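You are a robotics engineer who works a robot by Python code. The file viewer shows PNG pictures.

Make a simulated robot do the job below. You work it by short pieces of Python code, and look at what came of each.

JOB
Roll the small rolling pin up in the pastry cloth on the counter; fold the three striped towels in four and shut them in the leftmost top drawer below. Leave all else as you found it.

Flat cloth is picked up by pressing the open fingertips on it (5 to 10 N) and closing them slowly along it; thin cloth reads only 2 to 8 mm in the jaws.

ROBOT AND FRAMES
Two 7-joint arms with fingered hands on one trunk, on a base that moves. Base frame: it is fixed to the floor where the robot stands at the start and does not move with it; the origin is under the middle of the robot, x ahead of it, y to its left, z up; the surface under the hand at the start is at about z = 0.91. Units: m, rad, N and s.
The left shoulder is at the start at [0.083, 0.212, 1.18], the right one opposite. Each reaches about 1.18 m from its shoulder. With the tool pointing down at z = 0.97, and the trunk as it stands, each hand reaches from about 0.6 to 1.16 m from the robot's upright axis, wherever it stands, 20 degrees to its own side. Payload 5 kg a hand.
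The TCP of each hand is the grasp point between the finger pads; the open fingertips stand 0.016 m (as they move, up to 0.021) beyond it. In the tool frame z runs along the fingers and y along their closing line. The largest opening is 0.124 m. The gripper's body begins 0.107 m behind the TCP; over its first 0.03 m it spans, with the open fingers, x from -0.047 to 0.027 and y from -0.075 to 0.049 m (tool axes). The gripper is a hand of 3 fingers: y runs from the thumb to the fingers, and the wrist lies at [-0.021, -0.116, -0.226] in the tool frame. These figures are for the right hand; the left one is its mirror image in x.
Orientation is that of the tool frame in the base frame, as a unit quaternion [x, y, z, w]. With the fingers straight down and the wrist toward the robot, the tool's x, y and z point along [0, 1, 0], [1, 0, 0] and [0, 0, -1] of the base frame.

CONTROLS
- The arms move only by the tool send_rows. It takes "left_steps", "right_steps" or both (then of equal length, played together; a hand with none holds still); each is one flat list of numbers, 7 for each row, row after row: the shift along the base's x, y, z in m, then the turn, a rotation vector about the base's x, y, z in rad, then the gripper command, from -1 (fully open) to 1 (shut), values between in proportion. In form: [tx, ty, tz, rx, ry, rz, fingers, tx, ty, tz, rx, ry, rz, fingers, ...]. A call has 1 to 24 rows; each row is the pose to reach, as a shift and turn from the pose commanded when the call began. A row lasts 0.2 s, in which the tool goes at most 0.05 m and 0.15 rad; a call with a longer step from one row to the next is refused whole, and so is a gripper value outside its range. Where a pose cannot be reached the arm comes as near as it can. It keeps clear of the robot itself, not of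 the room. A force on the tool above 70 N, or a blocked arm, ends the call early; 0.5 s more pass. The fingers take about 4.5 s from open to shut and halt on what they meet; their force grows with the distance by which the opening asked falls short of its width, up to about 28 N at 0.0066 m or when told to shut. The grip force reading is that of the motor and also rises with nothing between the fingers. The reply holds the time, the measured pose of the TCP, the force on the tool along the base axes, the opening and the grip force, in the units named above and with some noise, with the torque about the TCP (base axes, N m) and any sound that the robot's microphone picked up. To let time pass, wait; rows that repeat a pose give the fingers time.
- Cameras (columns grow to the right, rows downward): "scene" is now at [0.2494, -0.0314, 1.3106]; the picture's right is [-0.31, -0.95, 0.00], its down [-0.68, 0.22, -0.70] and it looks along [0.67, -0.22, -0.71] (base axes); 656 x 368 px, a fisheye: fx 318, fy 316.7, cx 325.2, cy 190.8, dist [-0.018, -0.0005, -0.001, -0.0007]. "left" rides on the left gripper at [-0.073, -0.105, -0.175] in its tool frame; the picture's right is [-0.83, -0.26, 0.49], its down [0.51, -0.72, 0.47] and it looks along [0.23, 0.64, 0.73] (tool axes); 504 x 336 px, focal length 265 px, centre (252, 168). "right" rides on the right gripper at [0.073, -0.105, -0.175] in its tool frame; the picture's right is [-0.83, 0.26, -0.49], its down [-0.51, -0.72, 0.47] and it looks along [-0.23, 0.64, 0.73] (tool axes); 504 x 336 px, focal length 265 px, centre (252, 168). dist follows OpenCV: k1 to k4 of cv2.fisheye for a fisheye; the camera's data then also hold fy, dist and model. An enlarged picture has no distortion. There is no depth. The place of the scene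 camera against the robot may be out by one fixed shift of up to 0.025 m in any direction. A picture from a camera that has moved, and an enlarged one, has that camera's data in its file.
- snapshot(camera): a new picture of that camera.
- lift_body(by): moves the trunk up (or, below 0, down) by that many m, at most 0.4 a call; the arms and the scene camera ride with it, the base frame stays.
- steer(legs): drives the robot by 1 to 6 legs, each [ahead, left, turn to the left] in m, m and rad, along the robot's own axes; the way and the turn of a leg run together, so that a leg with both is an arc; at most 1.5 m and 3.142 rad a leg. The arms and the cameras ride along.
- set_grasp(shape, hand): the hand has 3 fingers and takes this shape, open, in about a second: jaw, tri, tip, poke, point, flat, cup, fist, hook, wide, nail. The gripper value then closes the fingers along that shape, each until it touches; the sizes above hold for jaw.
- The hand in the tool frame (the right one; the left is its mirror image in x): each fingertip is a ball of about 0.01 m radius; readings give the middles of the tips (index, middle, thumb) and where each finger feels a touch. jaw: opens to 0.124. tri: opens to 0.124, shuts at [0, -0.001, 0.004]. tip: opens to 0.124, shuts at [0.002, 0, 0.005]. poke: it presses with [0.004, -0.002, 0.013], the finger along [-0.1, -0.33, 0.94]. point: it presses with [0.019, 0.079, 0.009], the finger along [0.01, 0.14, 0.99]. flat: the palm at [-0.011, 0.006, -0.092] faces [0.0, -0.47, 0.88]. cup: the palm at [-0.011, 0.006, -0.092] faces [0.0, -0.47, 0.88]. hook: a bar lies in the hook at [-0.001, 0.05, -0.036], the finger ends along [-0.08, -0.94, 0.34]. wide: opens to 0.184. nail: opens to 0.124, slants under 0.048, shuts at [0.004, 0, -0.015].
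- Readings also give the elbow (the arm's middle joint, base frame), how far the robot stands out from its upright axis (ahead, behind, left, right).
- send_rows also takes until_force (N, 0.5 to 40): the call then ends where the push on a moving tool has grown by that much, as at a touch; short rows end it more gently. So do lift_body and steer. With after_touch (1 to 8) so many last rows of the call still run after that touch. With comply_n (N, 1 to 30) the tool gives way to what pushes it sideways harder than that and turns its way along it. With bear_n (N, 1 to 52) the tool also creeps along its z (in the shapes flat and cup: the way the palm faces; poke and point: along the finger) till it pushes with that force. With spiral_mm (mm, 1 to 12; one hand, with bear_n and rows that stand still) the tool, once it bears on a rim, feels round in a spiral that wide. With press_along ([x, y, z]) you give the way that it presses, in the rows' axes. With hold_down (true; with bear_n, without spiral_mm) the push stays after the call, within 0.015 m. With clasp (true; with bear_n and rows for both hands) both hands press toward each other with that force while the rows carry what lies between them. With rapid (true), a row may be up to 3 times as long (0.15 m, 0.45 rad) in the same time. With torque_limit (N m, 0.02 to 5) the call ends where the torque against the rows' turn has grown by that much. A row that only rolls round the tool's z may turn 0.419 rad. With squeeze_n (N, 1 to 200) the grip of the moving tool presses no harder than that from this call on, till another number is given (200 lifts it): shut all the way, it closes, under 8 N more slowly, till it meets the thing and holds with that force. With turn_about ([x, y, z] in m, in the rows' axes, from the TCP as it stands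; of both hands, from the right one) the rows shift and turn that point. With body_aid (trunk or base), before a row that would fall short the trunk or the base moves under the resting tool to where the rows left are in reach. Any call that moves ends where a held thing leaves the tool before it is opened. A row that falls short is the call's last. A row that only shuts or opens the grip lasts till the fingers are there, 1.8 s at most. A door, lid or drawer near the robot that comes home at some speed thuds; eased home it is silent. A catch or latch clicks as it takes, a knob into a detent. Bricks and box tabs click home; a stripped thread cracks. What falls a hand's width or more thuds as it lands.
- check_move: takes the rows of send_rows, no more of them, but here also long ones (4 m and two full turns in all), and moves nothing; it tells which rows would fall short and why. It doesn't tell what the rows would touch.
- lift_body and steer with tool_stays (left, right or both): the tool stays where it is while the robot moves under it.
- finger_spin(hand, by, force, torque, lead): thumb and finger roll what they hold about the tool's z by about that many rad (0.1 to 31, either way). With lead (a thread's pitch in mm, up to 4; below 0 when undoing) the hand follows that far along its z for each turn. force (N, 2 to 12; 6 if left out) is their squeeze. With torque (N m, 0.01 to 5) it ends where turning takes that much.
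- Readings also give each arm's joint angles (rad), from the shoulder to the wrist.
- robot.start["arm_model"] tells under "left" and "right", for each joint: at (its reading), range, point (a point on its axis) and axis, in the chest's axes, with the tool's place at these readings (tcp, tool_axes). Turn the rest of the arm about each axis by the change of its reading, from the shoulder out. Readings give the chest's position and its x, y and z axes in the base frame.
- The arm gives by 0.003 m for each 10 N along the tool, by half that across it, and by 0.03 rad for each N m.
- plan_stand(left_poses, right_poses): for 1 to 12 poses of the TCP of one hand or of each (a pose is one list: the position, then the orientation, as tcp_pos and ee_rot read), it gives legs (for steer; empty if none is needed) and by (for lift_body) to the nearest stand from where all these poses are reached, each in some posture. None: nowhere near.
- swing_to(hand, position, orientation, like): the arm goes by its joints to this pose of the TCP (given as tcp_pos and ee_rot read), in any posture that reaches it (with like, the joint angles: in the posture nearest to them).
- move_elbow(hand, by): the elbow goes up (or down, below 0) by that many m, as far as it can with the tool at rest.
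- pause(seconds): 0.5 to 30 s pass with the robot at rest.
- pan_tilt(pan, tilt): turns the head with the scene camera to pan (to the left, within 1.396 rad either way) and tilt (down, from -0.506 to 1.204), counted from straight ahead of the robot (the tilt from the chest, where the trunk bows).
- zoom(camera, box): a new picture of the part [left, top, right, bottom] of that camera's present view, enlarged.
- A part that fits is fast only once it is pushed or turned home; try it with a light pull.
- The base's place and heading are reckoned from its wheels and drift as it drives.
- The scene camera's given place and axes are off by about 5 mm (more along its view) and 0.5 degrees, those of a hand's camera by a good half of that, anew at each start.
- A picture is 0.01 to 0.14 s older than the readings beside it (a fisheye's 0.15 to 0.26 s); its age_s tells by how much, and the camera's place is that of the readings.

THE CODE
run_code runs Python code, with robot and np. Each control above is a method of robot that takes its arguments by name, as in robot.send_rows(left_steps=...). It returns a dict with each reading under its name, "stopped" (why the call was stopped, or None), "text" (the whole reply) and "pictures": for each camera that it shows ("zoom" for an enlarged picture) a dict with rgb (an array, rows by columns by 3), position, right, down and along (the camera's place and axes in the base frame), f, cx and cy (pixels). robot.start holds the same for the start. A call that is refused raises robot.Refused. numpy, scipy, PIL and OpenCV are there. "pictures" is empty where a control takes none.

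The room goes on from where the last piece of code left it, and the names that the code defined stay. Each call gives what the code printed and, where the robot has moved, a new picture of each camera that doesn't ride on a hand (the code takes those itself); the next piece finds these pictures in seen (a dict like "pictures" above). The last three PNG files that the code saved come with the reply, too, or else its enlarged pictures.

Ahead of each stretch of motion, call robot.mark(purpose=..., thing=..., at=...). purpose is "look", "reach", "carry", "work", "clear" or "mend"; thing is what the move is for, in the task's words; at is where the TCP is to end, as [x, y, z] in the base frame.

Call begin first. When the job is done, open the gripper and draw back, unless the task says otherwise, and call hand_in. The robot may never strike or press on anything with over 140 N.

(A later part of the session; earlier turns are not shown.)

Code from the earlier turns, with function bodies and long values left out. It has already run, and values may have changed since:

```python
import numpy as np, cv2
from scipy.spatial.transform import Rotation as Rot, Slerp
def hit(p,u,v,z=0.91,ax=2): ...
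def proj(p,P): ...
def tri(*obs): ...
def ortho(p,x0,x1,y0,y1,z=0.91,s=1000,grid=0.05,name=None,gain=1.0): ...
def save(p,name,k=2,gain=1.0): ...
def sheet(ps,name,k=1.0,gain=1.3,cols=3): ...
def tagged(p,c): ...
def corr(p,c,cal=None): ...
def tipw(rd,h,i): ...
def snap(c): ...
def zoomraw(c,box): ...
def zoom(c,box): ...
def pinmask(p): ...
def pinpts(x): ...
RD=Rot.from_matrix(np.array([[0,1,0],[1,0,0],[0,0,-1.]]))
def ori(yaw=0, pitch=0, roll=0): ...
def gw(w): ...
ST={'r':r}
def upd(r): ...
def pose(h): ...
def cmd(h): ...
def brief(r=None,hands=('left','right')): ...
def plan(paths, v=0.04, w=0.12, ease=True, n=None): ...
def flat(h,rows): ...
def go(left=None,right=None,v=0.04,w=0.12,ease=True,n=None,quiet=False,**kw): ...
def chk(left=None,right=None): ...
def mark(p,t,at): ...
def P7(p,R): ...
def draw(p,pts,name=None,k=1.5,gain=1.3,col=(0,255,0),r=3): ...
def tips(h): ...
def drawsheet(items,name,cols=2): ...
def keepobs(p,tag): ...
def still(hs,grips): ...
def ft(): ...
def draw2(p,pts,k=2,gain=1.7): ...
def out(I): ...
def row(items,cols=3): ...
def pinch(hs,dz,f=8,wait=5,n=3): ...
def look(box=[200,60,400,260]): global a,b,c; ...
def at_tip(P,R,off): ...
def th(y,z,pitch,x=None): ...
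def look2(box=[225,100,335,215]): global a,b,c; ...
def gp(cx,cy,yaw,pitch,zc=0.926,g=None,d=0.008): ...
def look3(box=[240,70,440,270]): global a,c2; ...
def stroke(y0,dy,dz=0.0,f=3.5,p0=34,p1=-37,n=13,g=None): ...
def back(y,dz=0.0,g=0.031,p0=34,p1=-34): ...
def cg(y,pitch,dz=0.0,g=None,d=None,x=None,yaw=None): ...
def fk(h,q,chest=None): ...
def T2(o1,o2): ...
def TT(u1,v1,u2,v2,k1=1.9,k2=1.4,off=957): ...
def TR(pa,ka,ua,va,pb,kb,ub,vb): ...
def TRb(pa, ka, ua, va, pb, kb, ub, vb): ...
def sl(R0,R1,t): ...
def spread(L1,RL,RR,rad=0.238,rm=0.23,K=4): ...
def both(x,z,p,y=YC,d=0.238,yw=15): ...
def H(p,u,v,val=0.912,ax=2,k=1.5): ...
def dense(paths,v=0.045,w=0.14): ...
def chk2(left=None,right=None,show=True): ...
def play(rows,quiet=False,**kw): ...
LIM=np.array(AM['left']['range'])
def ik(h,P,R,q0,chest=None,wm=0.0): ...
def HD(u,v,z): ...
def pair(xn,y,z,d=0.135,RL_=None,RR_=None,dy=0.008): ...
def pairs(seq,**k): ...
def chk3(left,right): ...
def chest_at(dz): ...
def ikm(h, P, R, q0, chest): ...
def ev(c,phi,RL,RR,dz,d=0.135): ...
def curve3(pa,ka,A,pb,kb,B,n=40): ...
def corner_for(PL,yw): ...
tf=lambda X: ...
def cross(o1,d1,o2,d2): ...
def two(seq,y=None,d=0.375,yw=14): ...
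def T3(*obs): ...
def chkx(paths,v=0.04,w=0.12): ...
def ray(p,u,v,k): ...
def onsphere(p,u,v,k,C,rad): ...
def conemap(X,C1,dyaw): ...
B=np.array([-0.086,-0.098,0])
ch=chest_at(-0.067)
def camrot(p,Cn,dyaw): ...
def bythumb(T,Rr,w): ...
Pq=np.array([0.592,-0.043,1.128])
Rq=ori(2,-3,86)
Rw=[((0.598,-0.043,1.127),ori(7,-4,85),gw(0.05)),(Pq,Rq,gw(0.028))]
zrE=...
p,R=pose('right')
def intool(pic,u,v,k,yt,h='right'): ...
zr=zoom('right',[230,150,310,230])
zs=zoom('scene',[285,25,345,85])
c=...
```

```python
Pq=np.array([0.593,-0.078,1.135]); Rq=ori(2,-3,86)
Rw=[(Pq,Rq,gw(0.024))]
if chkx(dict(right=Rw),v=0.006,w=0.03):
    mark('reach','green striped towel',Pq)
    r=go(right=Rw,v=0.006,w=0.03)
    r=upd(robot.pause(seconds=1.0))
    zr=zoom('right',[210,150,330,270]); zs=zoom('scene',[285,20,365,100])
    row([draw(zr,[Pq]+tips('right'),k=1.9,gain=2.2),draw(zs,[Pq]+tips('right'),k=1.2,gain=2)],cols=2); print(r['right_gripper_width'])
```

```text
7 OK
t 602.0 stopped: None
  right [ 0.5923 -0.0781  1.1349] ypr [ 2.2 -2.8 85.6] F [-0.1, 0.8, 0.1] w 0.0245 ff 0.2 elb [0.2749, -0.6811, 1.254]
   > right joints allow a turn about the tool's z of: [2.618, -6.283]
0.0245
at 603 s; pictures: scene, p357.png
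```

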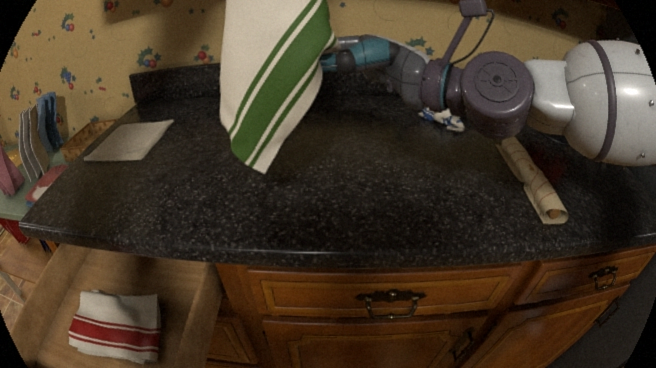

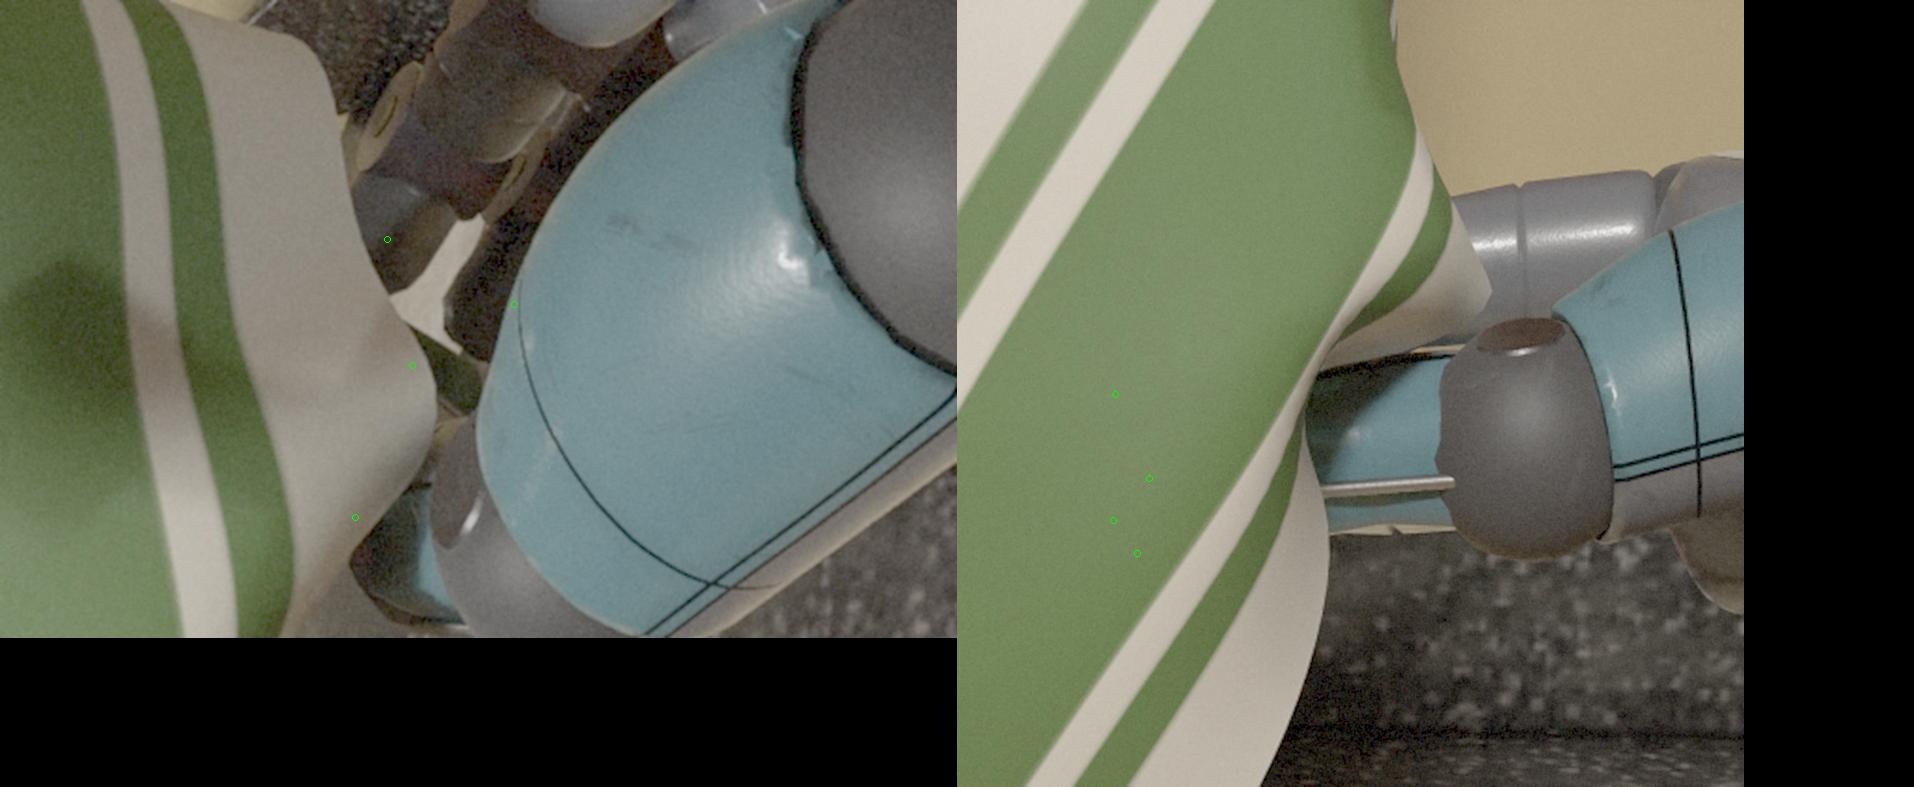

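```python
zr2=zoom('right',[255,195,295,245]); print(zr2['rgb'].shape)
pts=[np.array([0.582,-0.072,1.113+d]) for d in (0,0.02,0.04)]+[np.array([0.594,-0.058,1.113+d]) for d in (0,0.02,0.04)]+[np.array([0.619,-0.03,1.106+d]) for d in (0,0.02,0.04)]
acc=np.mean([zoom('right',[255,195,295,245])['rgb'].astype(float) for _ in range(5)],0); z2=dict(zr2); z2['rgb']=acc
out(draw(z2,pts,k=2.5,gain=2.6)); print(tips('right'))
```

```text
(336, 504, 3)
[array([ 0.6144, -0.0717,  1.1418]), array([ 0.6143, -0.0742,  1.1173]), array([ 0.5692, -0.0742,  1.1355])]
at 607 s; pictures: p358.png
```

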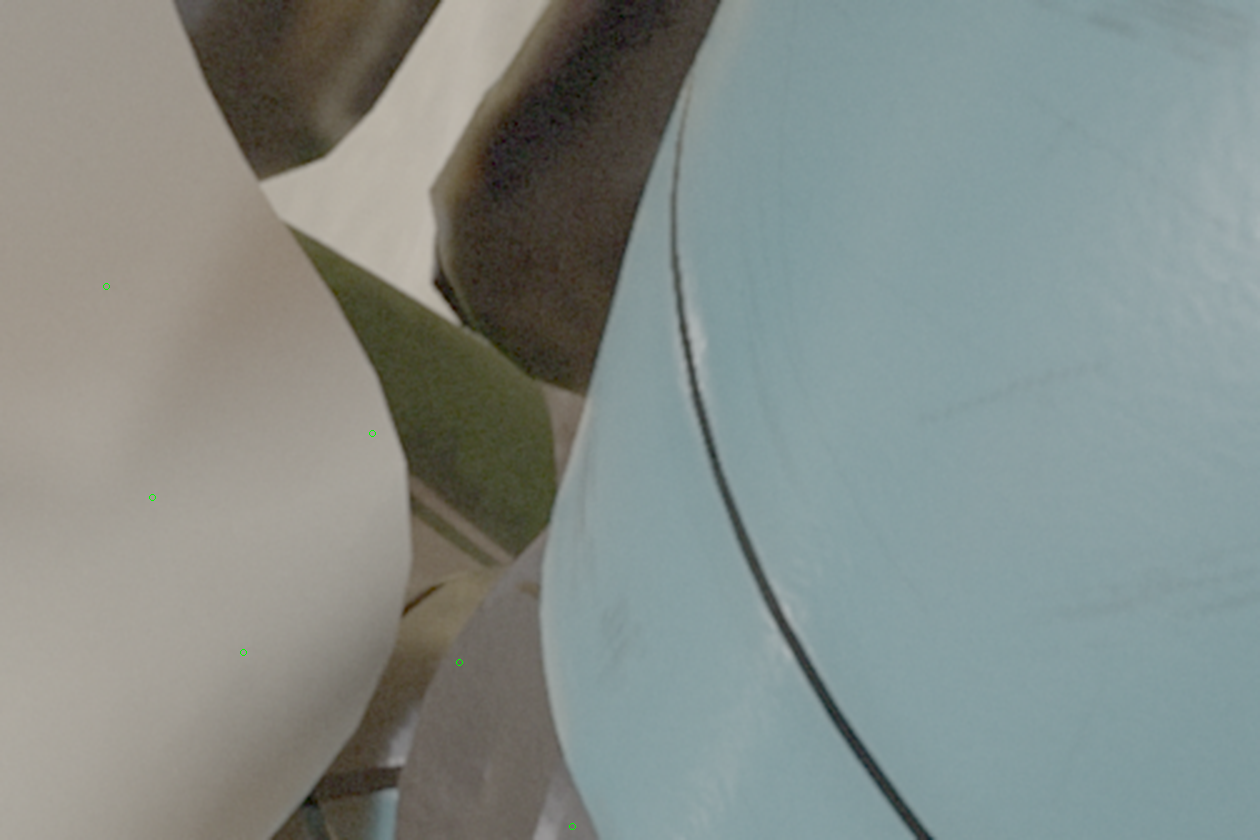

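```python
for z in (1.106,1.110,1.114,1.118):
    print(z,H(z2,556,490,z,2,2.5),H(z2,541,385,z-0.003,2,2.5),'stripe line',H(z2,490,566,z+0.004,2,2.5))
```

```text
1.106 [ 0.6092 -0.0522  1.106 ] [ 0.6201 -0.0431  1.103 ] stripe line [ 0.6021 -0.0538  1.11  ]
1.11 [ 0.6055 -0.0587  1.11  ] [ 0.6161 -0.0497  1.107 ] stripe line [ 0.5985 -0.0605  1.114 ]
1.114 [ 0.6017 -0.0652  1.114 ] [ 0.6121 -0.0564  1.111 ] stripe line [ 0.5949 -0.0671  1.118 ]
1.118 [ 0.598  -0.0717  1.118 ] [ 0.6082 -0.063   1.115 ] stripe line [ 0.5913 -0.0738  1.122 ]
at 607 s; pictures: none, as the robot has not moved
```

```python
p,R=cmd('right')
r=play({'right':[(p,R,1.0)]*3})
Lw=[((0.59,-0.04,1.48),ori(-80,24,12),None)]; Rw=[((0.60,-0.17,1.15),ori(8,0,75),None)]
print(np.linalg.norm(pose('left')[0]-p),np.linalg.norm(np.array(Lw[0][0])-Rw[0][0]))
if r['right_finger_force']>20 and chkx(dict(left=Lw,right=Rw),v=0.02,w=0.06):
    mark('carry','green striped towel',Rw[0][0])
    r=go(left=Lw,right=Rw,v=0.02,w=0.06)
    zr=zoom('right',[150,120,350,300]); zs=zoom('scene',[220,0,420,180])
    row([draw(zr,[],k=1.9,gain=1.8),draw(zs,[],k=1.2)],cols=2)
```

```text
t 612.1 stopped: None
  right [ 0.5925 -0.0778  1.1349] ypr [ 2.4 -2.9 85.6] F [-0.2, 0.6, 0.3] w 0.0 ff 27.9 elb [0.276, -0.6812, 1.254]
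   > right joints allow a turn about the tool's z of: [2.618, -6.283]
0.3551954532366652 0.3548238999842035
6 OK
t 614.0 stopped: None
  left [ 0.5903 -0.0399  1.4801] ypr [-80.2  24.2  11.9] F [-0.2, -0.2, -1.2] w 0.0 ff 27.9 elb [0.2878, 0.3991, 1.363]
  right [ 0.6003 -0.17    1.1506] ypr [ 7.9 -0.1 75.1] F [-0.1, 0.8, 0.2] w 0.0 ff 28.0 elb [0.217, -0.734, 1.1928]
   > left joints allow a turn about the tool's z of: [0.524, -1.745]
   > right joints allow a turn about the tool's z of: [2.618, -0.349]
at 614 s; pictures: scene, p359.png
```

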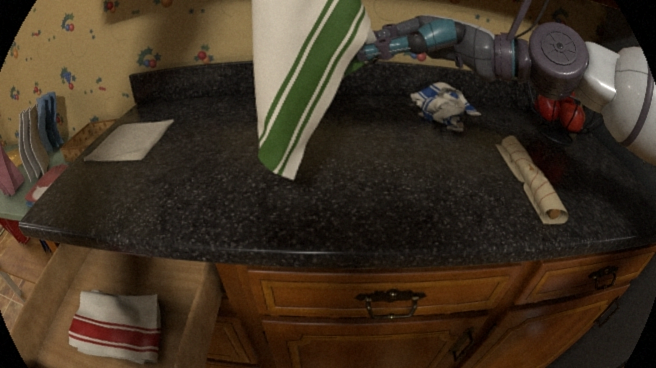

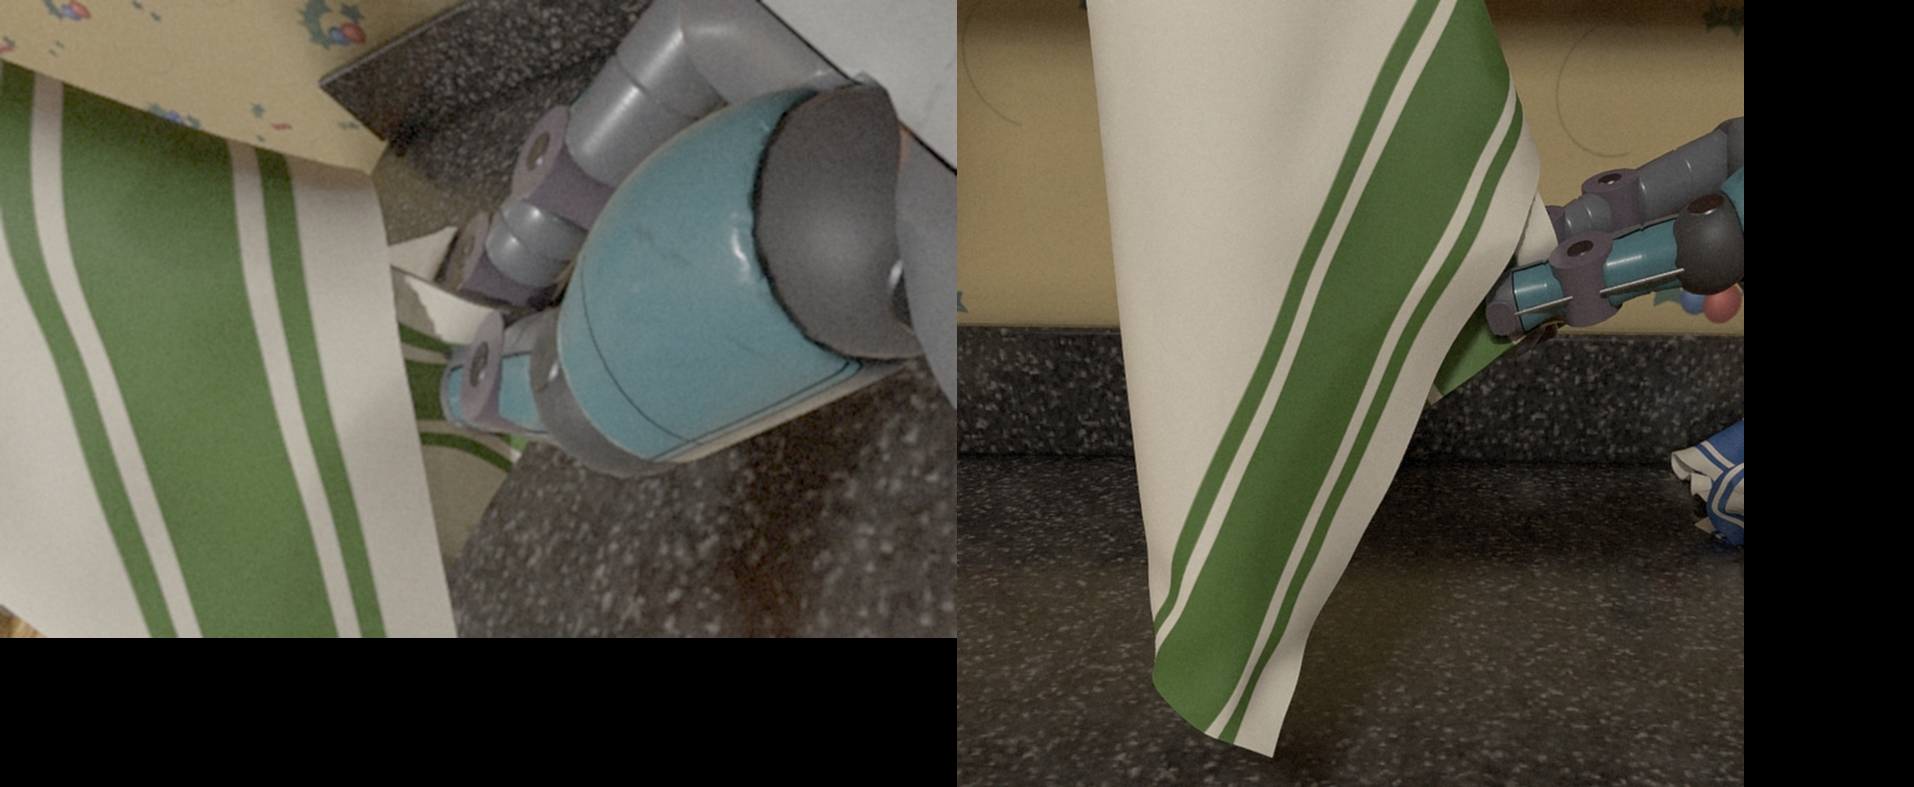

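```python
L1=np.array([0.54,0.11,1.26])
l,rr=spread(L1,ori(-14,35),ori(14,35),rad=0.335,rm=0.34)
for a,b in zip(l,rr): print(np.round(a[0],3),np.round(b[0],3))
if chkx(dict(left=l,right=rr),v=0.025,w=0.08):
    mark('carry','green striped towel',L1)
    r=go(left=l,right=rr,v=0.025,w=0.08)
    r=upd(robot.pause(seconds=1.5))
    ps=snap('scene'); pl=snap('left'); pr=snap('right')
    out(draw(ps,[],k=2)); row([draw(pl,[]),draw(pr,[])],cols=2)
```

```text
[ 0.578 -0.003  1.425] [ 0.585 -0.215  1.159]
[0.565 0.035 1.37 ] [ 0.57  -0.246  1.179]
[0.552 0.072 1.315] [ 0.555 -0.252  1.215]
[0.54 0.11 1.26] [ 0.54  -0.225  1.26 ]
21 OK
t 622.0 stopped: None
  left [0.5405 0.1114 1.2604] ypr [-14.   35.   -0.2] F [-0.2, 0.0, -0.6] w 0.0 ff 28.1 elb [0.1132, 0.5531, 1.2541]
  right [ 0.5395 -0.2239  1.2602] ypr [13.8 34.9  0.2] F [-0.5, 0.3, -0.5] w 0.0 ff 28.2 elb [0.0811, -0.6651, 1.4249]
   > left joints allow a turn about the tool's z of: [3.84, -1.92]
   > right joints allow a turn about the tool's z of: [1.745, -0.524]
at 624 s; pictures: scene, p360.png, p361.png
```

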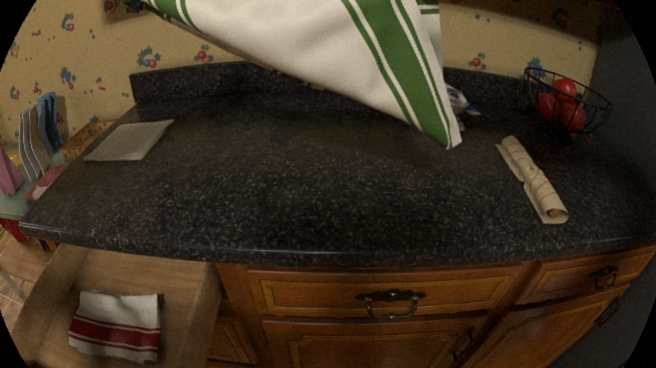

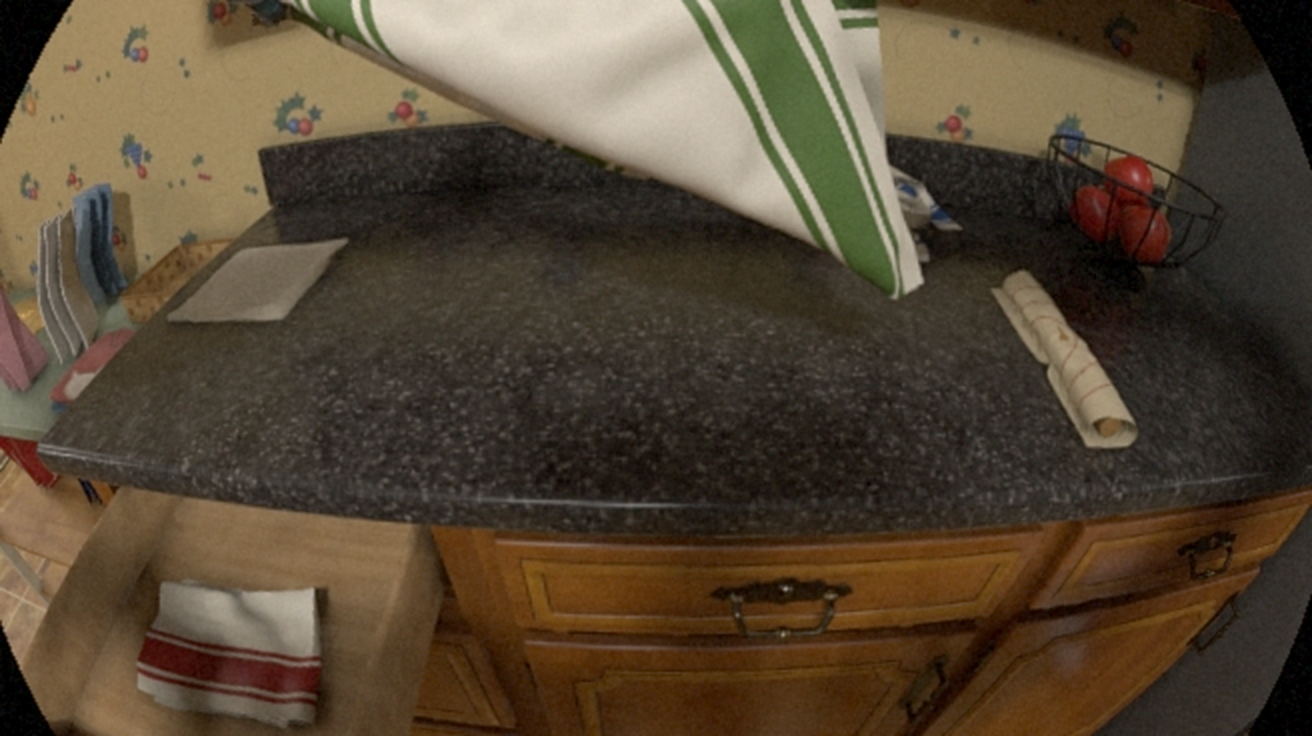

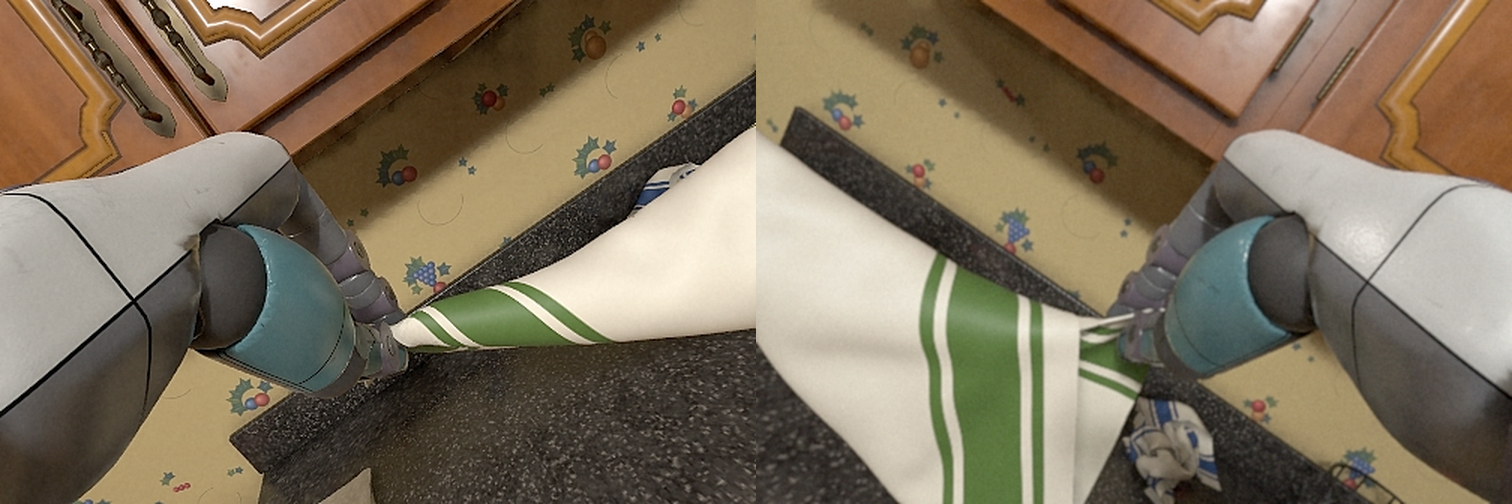

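```python
RL0=cmd('left')[1]; RR0=cmd('right')[1]
RL1=ori(-28,10,-60); RR1=ori(18,42,0)
Lw=[((0.575,0.10,1.21),sl(RL0,RL1,0.35),None),((0.63,0.045,1.17),sl(RL0,RL1,0.7),None),((0.675,-0.03,1.15),RL1,None)]
Rw=[((0.545,-0.21,1.33),sl(RR0,RR1,0.35),None),((0.55,-0.18,1.405),sl(RR0,RR1,0.7),None),((0.56,-0.14,1.455),RR1,None)]
print([round(float(np.linalg.norm(np.array(a[0])-b[0])),3) for a,b in zip(Lw,Rw)])
if chkx(dict(left=Lw,right=Rw),v=0.025,w=0.09):
    mark('mend','green striped towel',Rw[-1][0])
    r=go(left=Lw,right=Rw,v=0.025,w=0.09)
    ps=snap('scene'); pl=snap('left'); pr=snap('right')
    out(draw(zoom('scene',[200,0,450,220]),[],k=1.2)); row([draw(pl,[]),draw(pr,[])],cols=2)
```

```text
[0.334, 0.335, 0.344]
16 OK
t 627.9 stopped: None
  left [ 0.676  -0.0299  1.1496] ypr [-27.8  10.1 -60.1] F [-0.5, -0.2, -0.6] w 0.0 ff 27.7 elb [0.305, 0.477, 1.1669]
  right [ 0.5607 -0.1407  1.4549] ypr [17.5 41.7  0.2] F [-0.3, 0.5, -0.6] w 0.0 ff 27.9 elb [0.1063, -0.601, 1.4769]
   > left joints allow a turn about the tool's z of: [0.698, -1.92]
   > right joints allow a turn about the tool's z of: [0.873, -2.094]
at 628 s; pictures: scene, p362.png, p363.png
```

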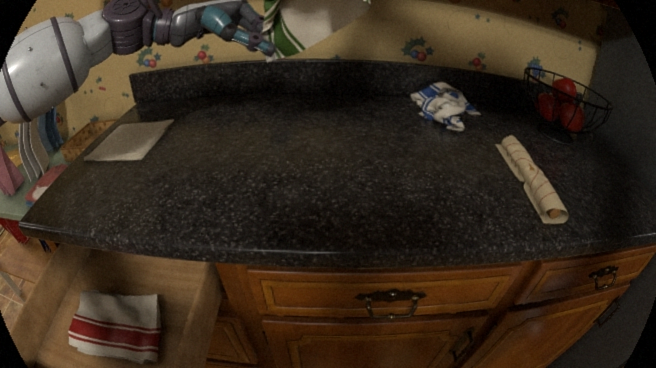

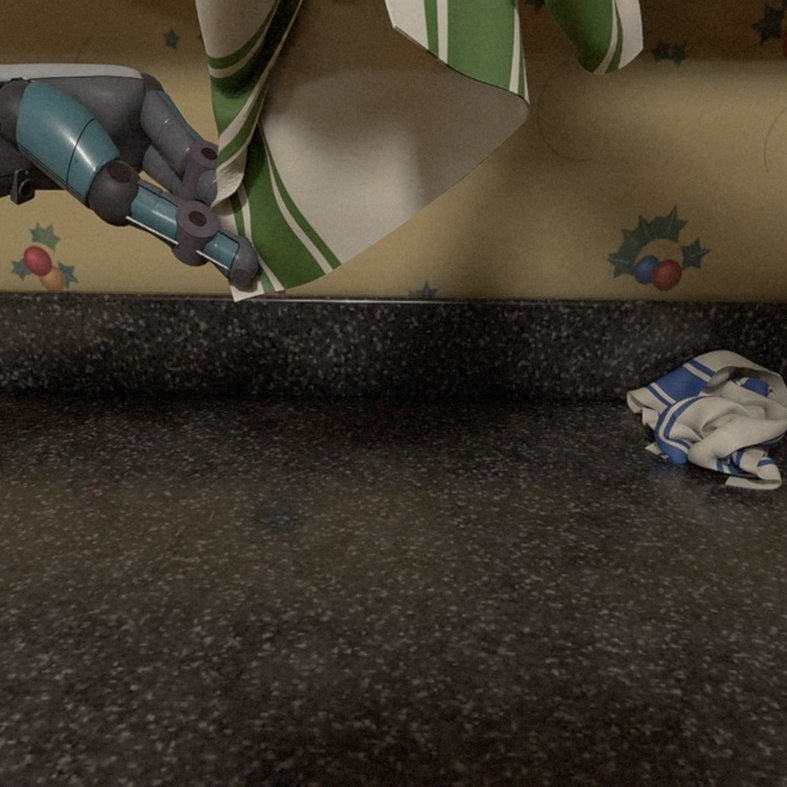

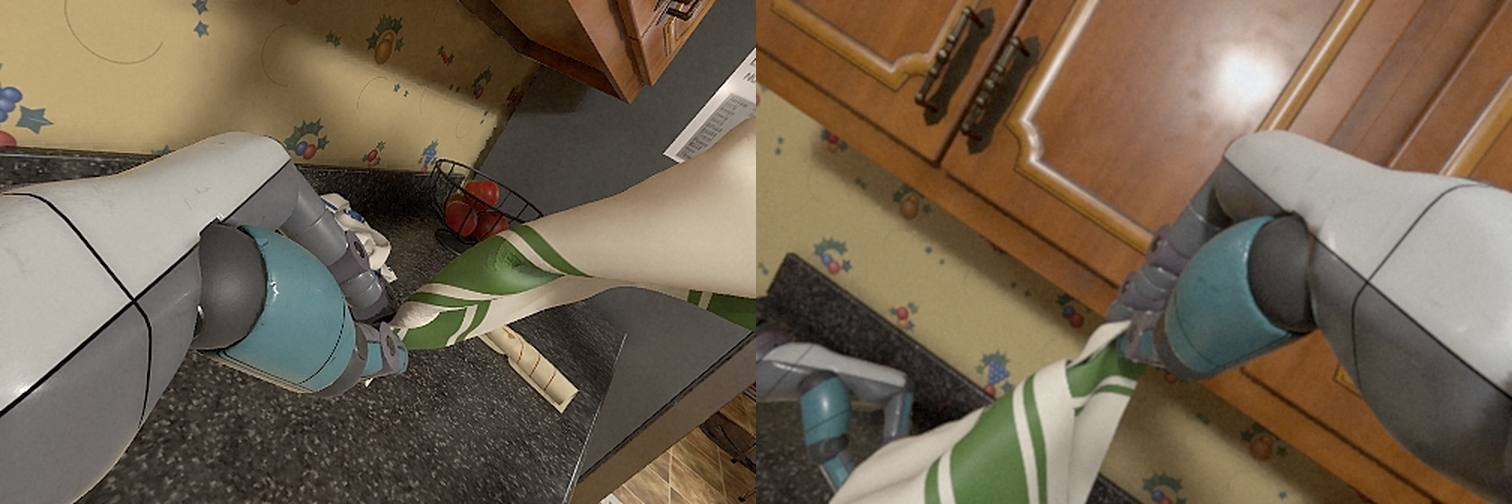

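```python
Lw=[((0.60,-0.135,1.125),ori(-15,5,-70),None)]
if chkx(dict(left=Lw),v=0.03,w=0.09):
    mark('mend','green striped towel',Lw[-1][0])
    r=go(left=Lw,v=0.03,w=0.09)
    r=upd(robot.pause(seconds=1.0))
    pl=snap('left'); pr=snap('right')
    out(draw(zoom('scene',[230,0,450,200]),[],k=1.2)); row([draw(pl,[]),draw(pr,[])],cols=2)
```

```text
6 OK
t 630.7 stopped: None
  left [ 0.6005 -0.1351  1.1248] ypr [-15.    5.3 -70. ] F [-0.5, -0.3, -0.7] w 0.0 ff 27.9 elb [0.2949, 0.4742, 1.2171]
   > left joints allow a turn about the tool's z of: [0.349, -2.269]
at 632 s; pictures: scene, p364.png, p365.png
```

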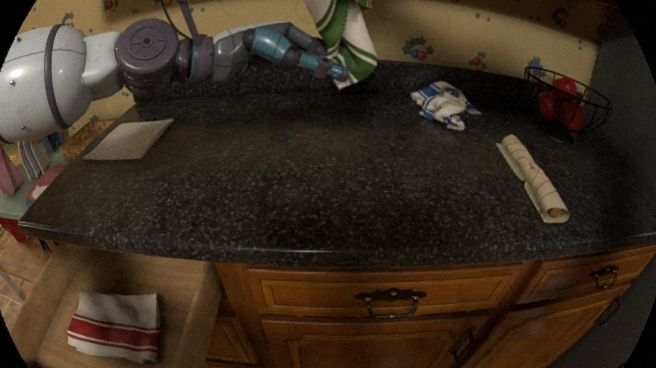

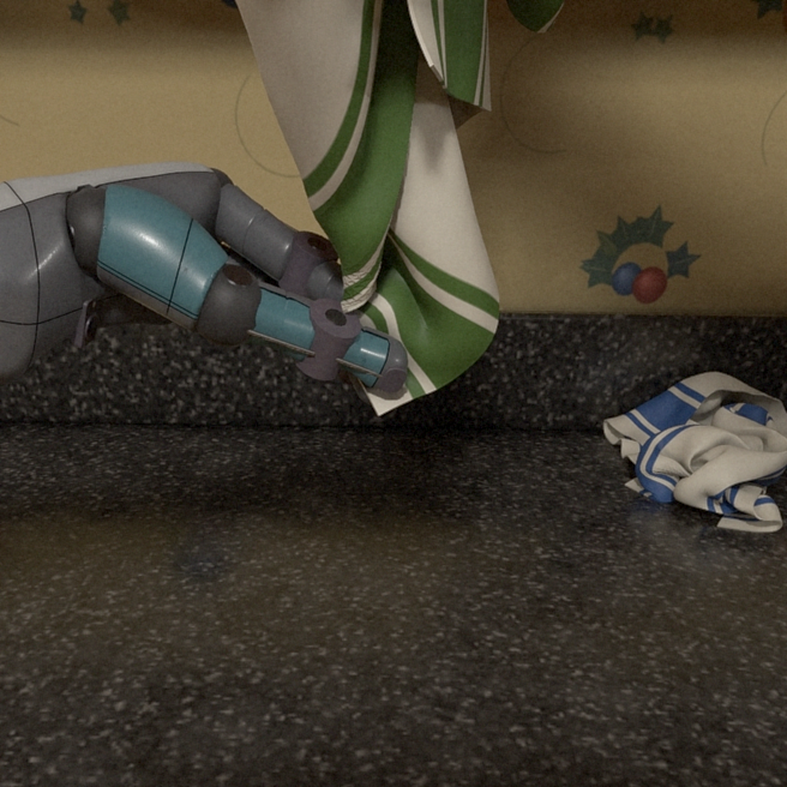

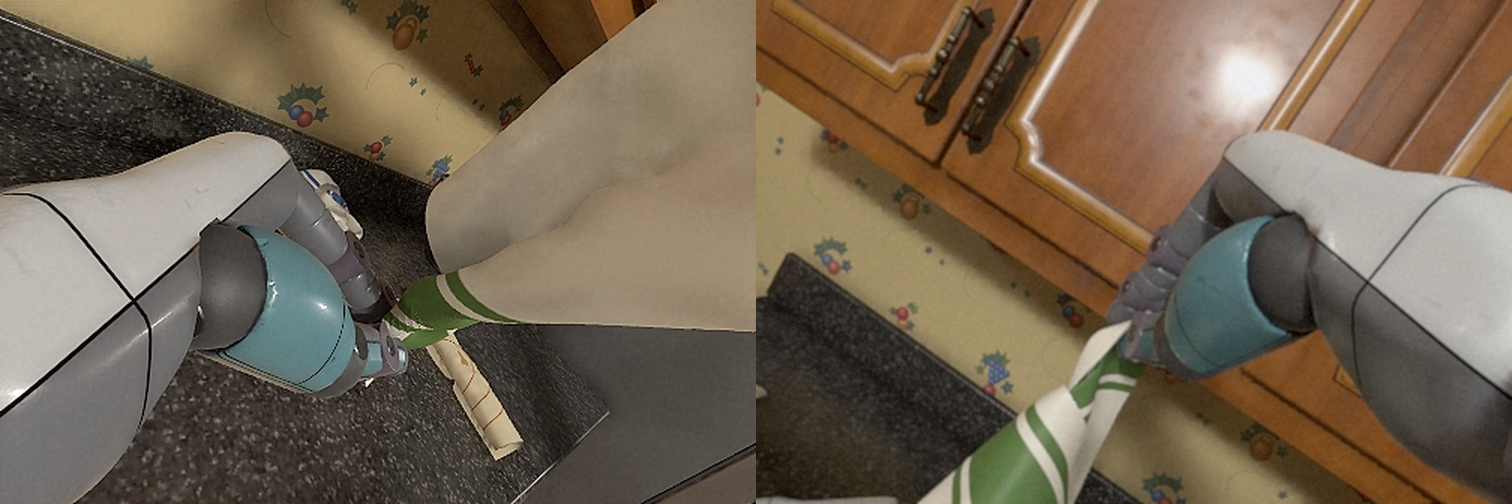

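```python
p,R=cmd('left')
PL=np.array([0.61,0.0,1.11]); RL=ori(-15,5,-72)
if chkx(dict(left=[(PL,RL,None)])):
    mark('clear','green striped towel',PL)
    r=play({'left':[(p,R,gw(0.04))]*2},quiet=True)
    r=go(left=[(PL,RL,None)],v=0.035)
    r=upd(robot.pause(seconds=3))
    pl=snap('left'); pr=snap('right')
    out(draw(zoom('scene',[230,0,450,220]),[],k=1.2)); row([draw(pl,[]),draw(pr,[])],cols=2)
```

```text
4 OK
t 635.8 stopped: None
  left [0.6104 0.0002 1.1102] ypr [-15.    4.8 -72.1] F [-0.2, 0.1, -0.6] w 0.041 ff 0.1 elb [0.2201, 0.5369, 1.128]
   > left joints allow a turn about the tool's z of: [0.349, -2.793]
at 639 s; pictures: scene, p366.png, p367.png
```

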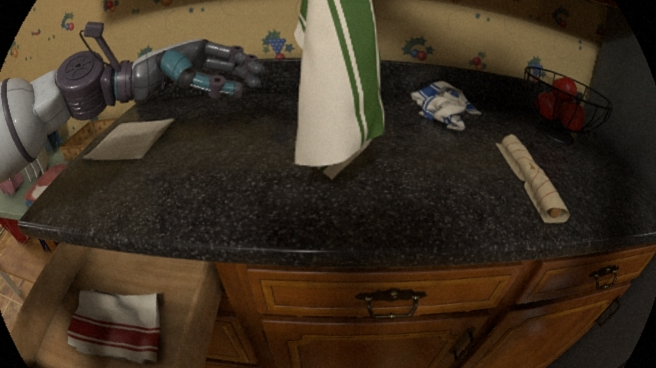

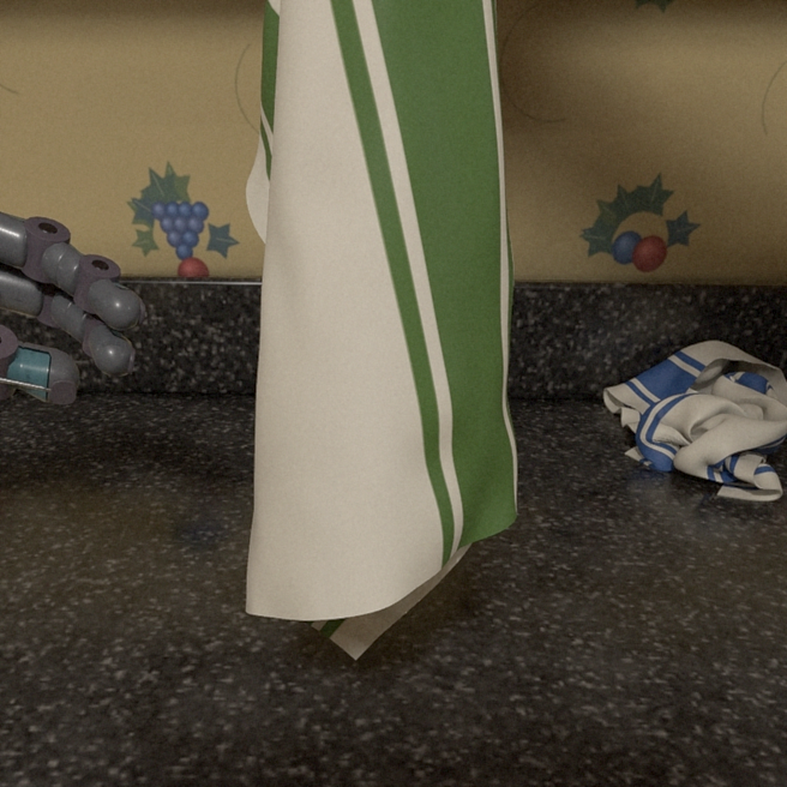

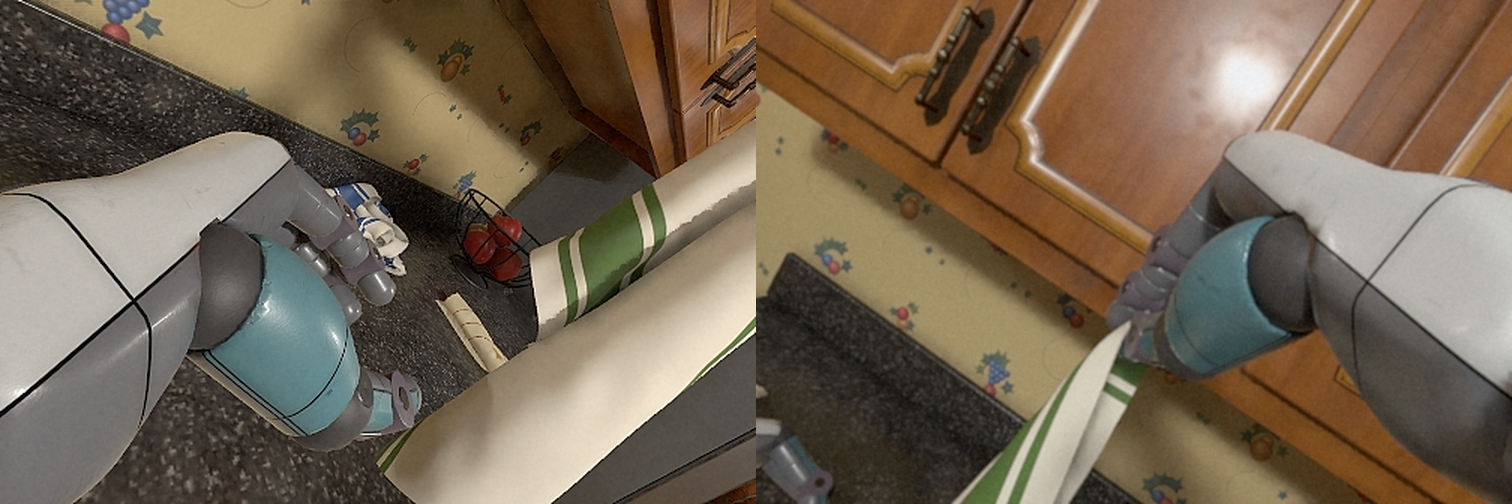

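```python
r=upd(robot.pause(seconds=2)); q0=np.array(r['right_joint angles']); print(q0)
def spinR(ang,tilt,az=25):
    # right hand with wrist->TCP axis tilted 'tilt' from straight down toward azimuth az, spun 'ang' (deg, + = CCW seen from above) about that axis
    a=np.array([0.021,0.116,0.226]); a/=np.linalg.norm(a); R0=ori(az,0,0); a0=R0.apply(a)
    t=np.array([np.sin(np.radians(tilt))*np.cos(np.radians(az)),np.sin(np.radians(tilt))*np.sin(np.radians(az)),-np.cos(np.radians(tilt))])
    ax=np.cross(a0,t); A=Rot.from_rotvec(ax/np.linalg.norm(ax)*np.arccos(a0@t))
    return Rot.from_rotvec(-t*np.radians(ang))*A*R0
def ypr(R):
    e=(R*RD.inv()).as_euler('ZYX',degrees=True); return np.round([e[0],-e[1],e[2]])
for tilt in (25,40):
    q=q0.copy()
    for ang in range(0,-260,-30):
        Rr=spinR(ang,tilt); q,e,m,j,el=ikm('right',np.array([0.58,-0.16,1.46])-B,Rr,q,ch)
        print(tilt,ang,ypr(Rr),'e%.3f m%.2f j%d'%(e,m,j),np.round(q,2))
zs=zoom('scene',[230,0,450,220]); pl=snap('left'); row([draw(zs,[],k=1.1),draw(pl,[])],cols=2)
```

```text
[ 0.4    2.433  1.025  1.991  1.407 -0.785  1.236]
25 0 [23. -2. -4.] e0.018 m0.00 j2 [-0.05  2.57  1.57  1.45  1.9  -1.59  0.54]
25 -30 [-4. -5.  8.] e0.018 m0.00 j2 [-0.05  2.57  1.57  1.45  1.87 -1.68  1.06]
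25 -60 [-29. -14.  17.] e0.018 m0.00 j2 [-0.05  2.57  1.57  1.45  1.89 -1.78  1.57]
25 -90 [-55. -25.  23.] e0.018 m0.00 j2 [-0.05  2.57  1.57  1.45  1.96 -1.85  2.1 ]
25 -120 [-83. -38.  22.] e0.019 m0.00 j2 [-0.05  2.57  1.57  1.45  2.06 -1.88  2.65]
25 -150 [-117.  -48.   12.] e0.034 m0.00 j2 [ 0.15  2.57  1.25  1.46  2.33 -1.7   3.  ]
25 -180 [-158.  -52.   -7.] e0.121 m0.00 j2 [ 0.43  2.57  0.75  1.54  2.75 -1.41  3.  ]
25 -210 [161. -47. -25.] e0.225 m0.00 j2 [ 0.49  2.57  0.58  1.57  2.86 -1.28  3.  ]
25 -240 [128. -36. -33.] e0.355 m0.00 j2 [ 0.51  2.57  0.48  1.56  2.86 -1.22  3.  ]
40 0 [22. 13. -3.] e0.000 m0.07 j2 [-0.01  2.49  1.54  1.6   1.79 -1.39  0.65]
40 -30 [-4.  8. 15.] e0.000 m0.07 j2 [-0.02  2.49  1.56  1.6   1.75 -1.5   1.17]
40 -60 [-28.  -5.  30.] e0.000 m0.07 j2 [-0.02  2.49  1.57  1.6   1.78 -1.59  1.69]
40 -90 [-49. -22.  39.] e0.000 m0.07 j2 [-0.02  2.49  1.57  1.6   1.85 -1.66  2.21]
40 -120 [-71. -41.  41.] e0.000 m0.07 j2 [ 0.04  2.5   1.48  1.6   1.99 -1.63  2.71]
40 -150 [-103.  -59.   29.] e0.013 m0.00 j2 [ 0.36  2.57  1.    1.61  2.38 -1.36  3.  ]
40 -180 [-162.  -67.  -10.] e0.094 m0.00 j2 [ 0.55  2.57  0.64  1.68  2.82 -1.11  3.  ]
40 -210 [145. -56. -44.] e0.202 m0.00 j2 [ 0.55  2.57  0.54  1.67  2.86 -1.03  3.  ]
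40 -240 [116. -38. -52.] e0.337 m0.00 j5 [ 0.51  2.42  0.52  1.78  2.86 -0.8   3.  ]
at 644 s; pictures: scene, p368.png
```

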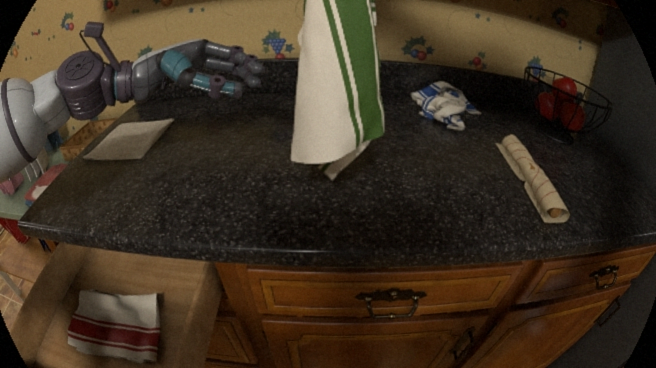

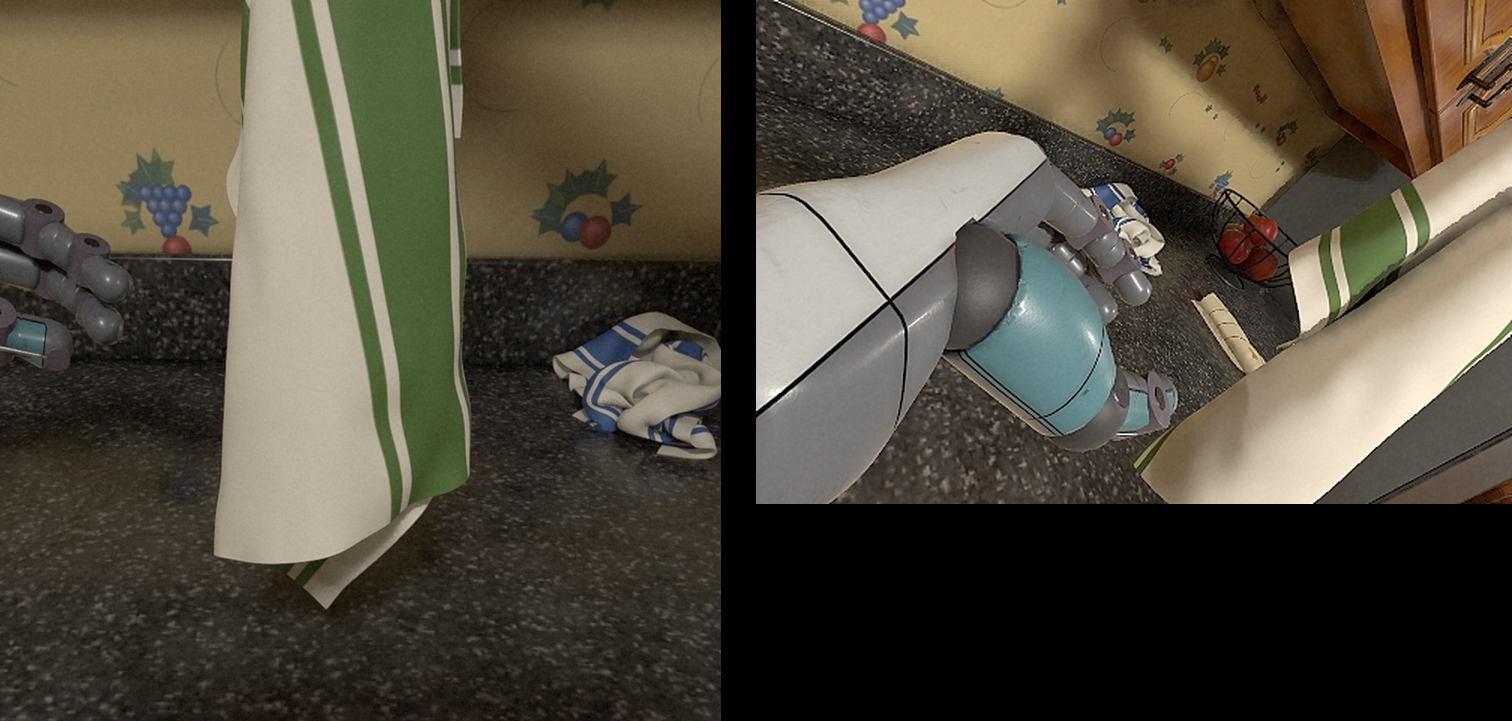

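```python
from scipy.optimize import minimize
qL0=np.array(r['left_joint angles']); qR0=np.array(r['right_joint angles'])
def coneaz(Rm,h='right'):
    # azimuth of the thumb-side normal after swinging the pinch's diagonal to straight down (0 = flat at yaw 0)
    d=Rm@np.array([0.82 if h=='right' else -0.82,0,0.57]); d/=np.linalg.norm(d); n=Rm@np.array([0,1.,0]); t=np.array([0,0,-1.])
    ax=np.cross(d,t); s=np.linalg.norm(ax); n2=Rot.from_rotvec(ax/max(s,1e-9)*np.arctan2(s,d@t)).apply(n); return np.degrees(np.arctan2(n2[1],n2[0]))
print('now',coneaz(pose('right')[1].as_matrix()))
def bestR(P,chest,mg=0.06):
    def f(q):
        pts,Rm=fk('right',q,chest); a=coneaz(Rm); a=a-360 if a>90 else a
        dz=(Rm@np.array([0.82,0,0.57]))[2]
        return a/100+2000*np.sum((pts[-1]-P)**2)+20*max(0,dz+0.0)**2+20*max(0,Rm[2,2]+0.25)**2
    q,_,_,_,_=ikm('right',P,spinR(-120,40),qR0,chest)
    s=minimize(f,q,bounds=[(a+mg,b-mg) for a,b in LIM],method='L-BFGS-B'); pts,Rm=fk('right',s.x,chest)
    return coneaz(Rm),ypr(Rot.from_matrix(Rm)),np.round(s.x,2),np.round(np.linalg.norm(pts[-1]-P),3)
for P in [(0.67,-0.05,1.46),(0.8,-0.05,1.46),(0.8,-0.2,1.46),(0.8,0.05,1.46),(0.9,0.0,1.46)]:
    P=np.array(P); print(P,bestR(P,ch))
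    s=''
    for yaw in (20,35,50,65,80):
        q,e,m,j,el=ikm('left',P+[-0.02,0,-0.36],ori(yaw,0,-75),qL0,ch); s+=' | %d e%.3f m%.2f j%d'%(yaw,e,m,j)
    print('    left',s)
```

```text
now 40.11907165300383
[ 0.67 -0.05  1.46] (np.float64(-174.20670222344697), array([-160.,  -73.,  -37.]), array([ 0.33,  2.51,  0.9 ,  1.59,  2.8 , -1.19,  2.94]), np.float64(0.0))
    left  | 20 e0.031 m0.00 j2 | 35 e0.087 m0.00 j2 | 50 e0.083 m0.00 j1 | 65 e0.098 m0.00 j1 | 80 e0.138 m0.00 j1
[ 0.8  -0.05  1.46] (np.float64(-164.5972865623344), array([-93., -76.,  30.]), array([-0.15,  2.51,  1.47,  1.38,  2.17, -1.31,  2.94]), np.float64(0.002))
    left  | 20 e0.024 m0.00 j2 | 35 e0.080 m0.00 j2 | 50 e0.094 m0.00 j1 | 65 e0.102 m0.00 j1 | 80 e0.131 m0.00 j1
[ 0.8  -0.2   1.46] (np.float64(167.8985500034991), array([170., -68., -51.]), array([ 0.22,  2.51,  0.76,  1.27,  2.8 , -1.28,  2.94]), np.float64(0.0))
    left  | 20 e0.088 m0.00 j2 | 35 e0.119 m0.00 j5 | 50 e0.149 m0.00 j5 | 65 e0.187 m0.00 j1 | 80 e0.231 m0.00 j1
[0.8  0.05 1.46] (np.float64(-171.53352527431312), array([ 16., -86., 132.]), array([-0.25,  2.51,  1.54,  1.49,  2.24, -1.01,  2.94]), np.float64(0.017))
    left  | 20 e0.000 m0.08 j2 | 35 e0.042 m0.00 j2 | 50 e0.095 m0.00 j1 | 65 e0.091 m0.00 j1 | 80 e0.087 m0.00 j1
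[0.9  0.   1.46] (np.float64(173.58649915565468), array([ 53., -81., 177.]), array([-0.33,  2.51,  1.53,  1.36,  2.18, -0.92,  2.94]), np.float64(0.024))
    left  | 20 e0.001 m0.00 j5 | 35 e0.059 m0.00 j2 | 50 e0.098 m0.00 j1 | 65 e0.098 m0.00 j1 | 80 e0.116 m0.00 j1
at 644 s; pictures: none, as the robot has not moved
```

```python
def bestR2(P,chest,mg=0.1):
    def f(q):
        pts,Rm=fk('right',q,chest); a=coneaz(Rm); a=a-360 if a>90 else a
        dz=(Rm@np.array([0.82,0,0.57]))[2]
        return a/100+20000*np.sum((pts[-1]-P)**2)+20*max(0,dz+0.1)**2+20*max(0,Rm[2,2]+0.15)**2
    q,_,_,_,_=ikm('right',P,spinR(-120,40),qR0,chest)
    s=minimize(f,q,bounds=[(a+mg,b-mg) for a,b in LIM],method='L-BFGS-B'); pts,Rm=fk('right',s.x,chest)
    print(P,coneaz(Rm),ypr(Rot.from_matrix(Rm)),'z',np.round(Rm[:,2],2),'x',np.round(Rm[:,0],2),np.round(s.x,2),np.round(np.linalg.norm(pts[-1]-P),3)); return s.x
for P in [(0.76,0.0,1.46),(0.76,0.03,1.44),(0.72,0.02,1.44)]:
    q1=bestR2(np.array(P),ch)
print(fk('right',qR0,ch)[0][-1]+B,pose('right')[0])
```

```text
[0.76 0.   1.46] -169.74693089974176 [-179.  -86.  -65.] z [ 0.4   0.91 -0.03] x [ 0.91 -0.4  -0.07] [-0.17  2.47  1.47  1.46  2.43 -1.14  2.9 ] 0.001
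[0.76 0.03 1.44] -171.57890211304417 [ 139.  -85. -109.] z [0.38 0.92 0.03] x [ 0.92 -0.37 -0.09] [-0.22  2.47  1.48  1.52  2.44 -1.03  2.9 ] 0.001
[0.72 0.02 1.44] -163.61482884215386 [-138.  -84.  -26.] z [ 0.36  0.93 -0.1 ] x [ 0.93 -0.37 -0.05] [-0.11  2.47  1.41  1.55  2.46 -1.14  2.9 ] 0.0
[ 0.5734 -0.1392  1.4529] [ 0.5605 -0.1407  1.4548]
at 644 s; pictures: none, as the robot has not moved
```

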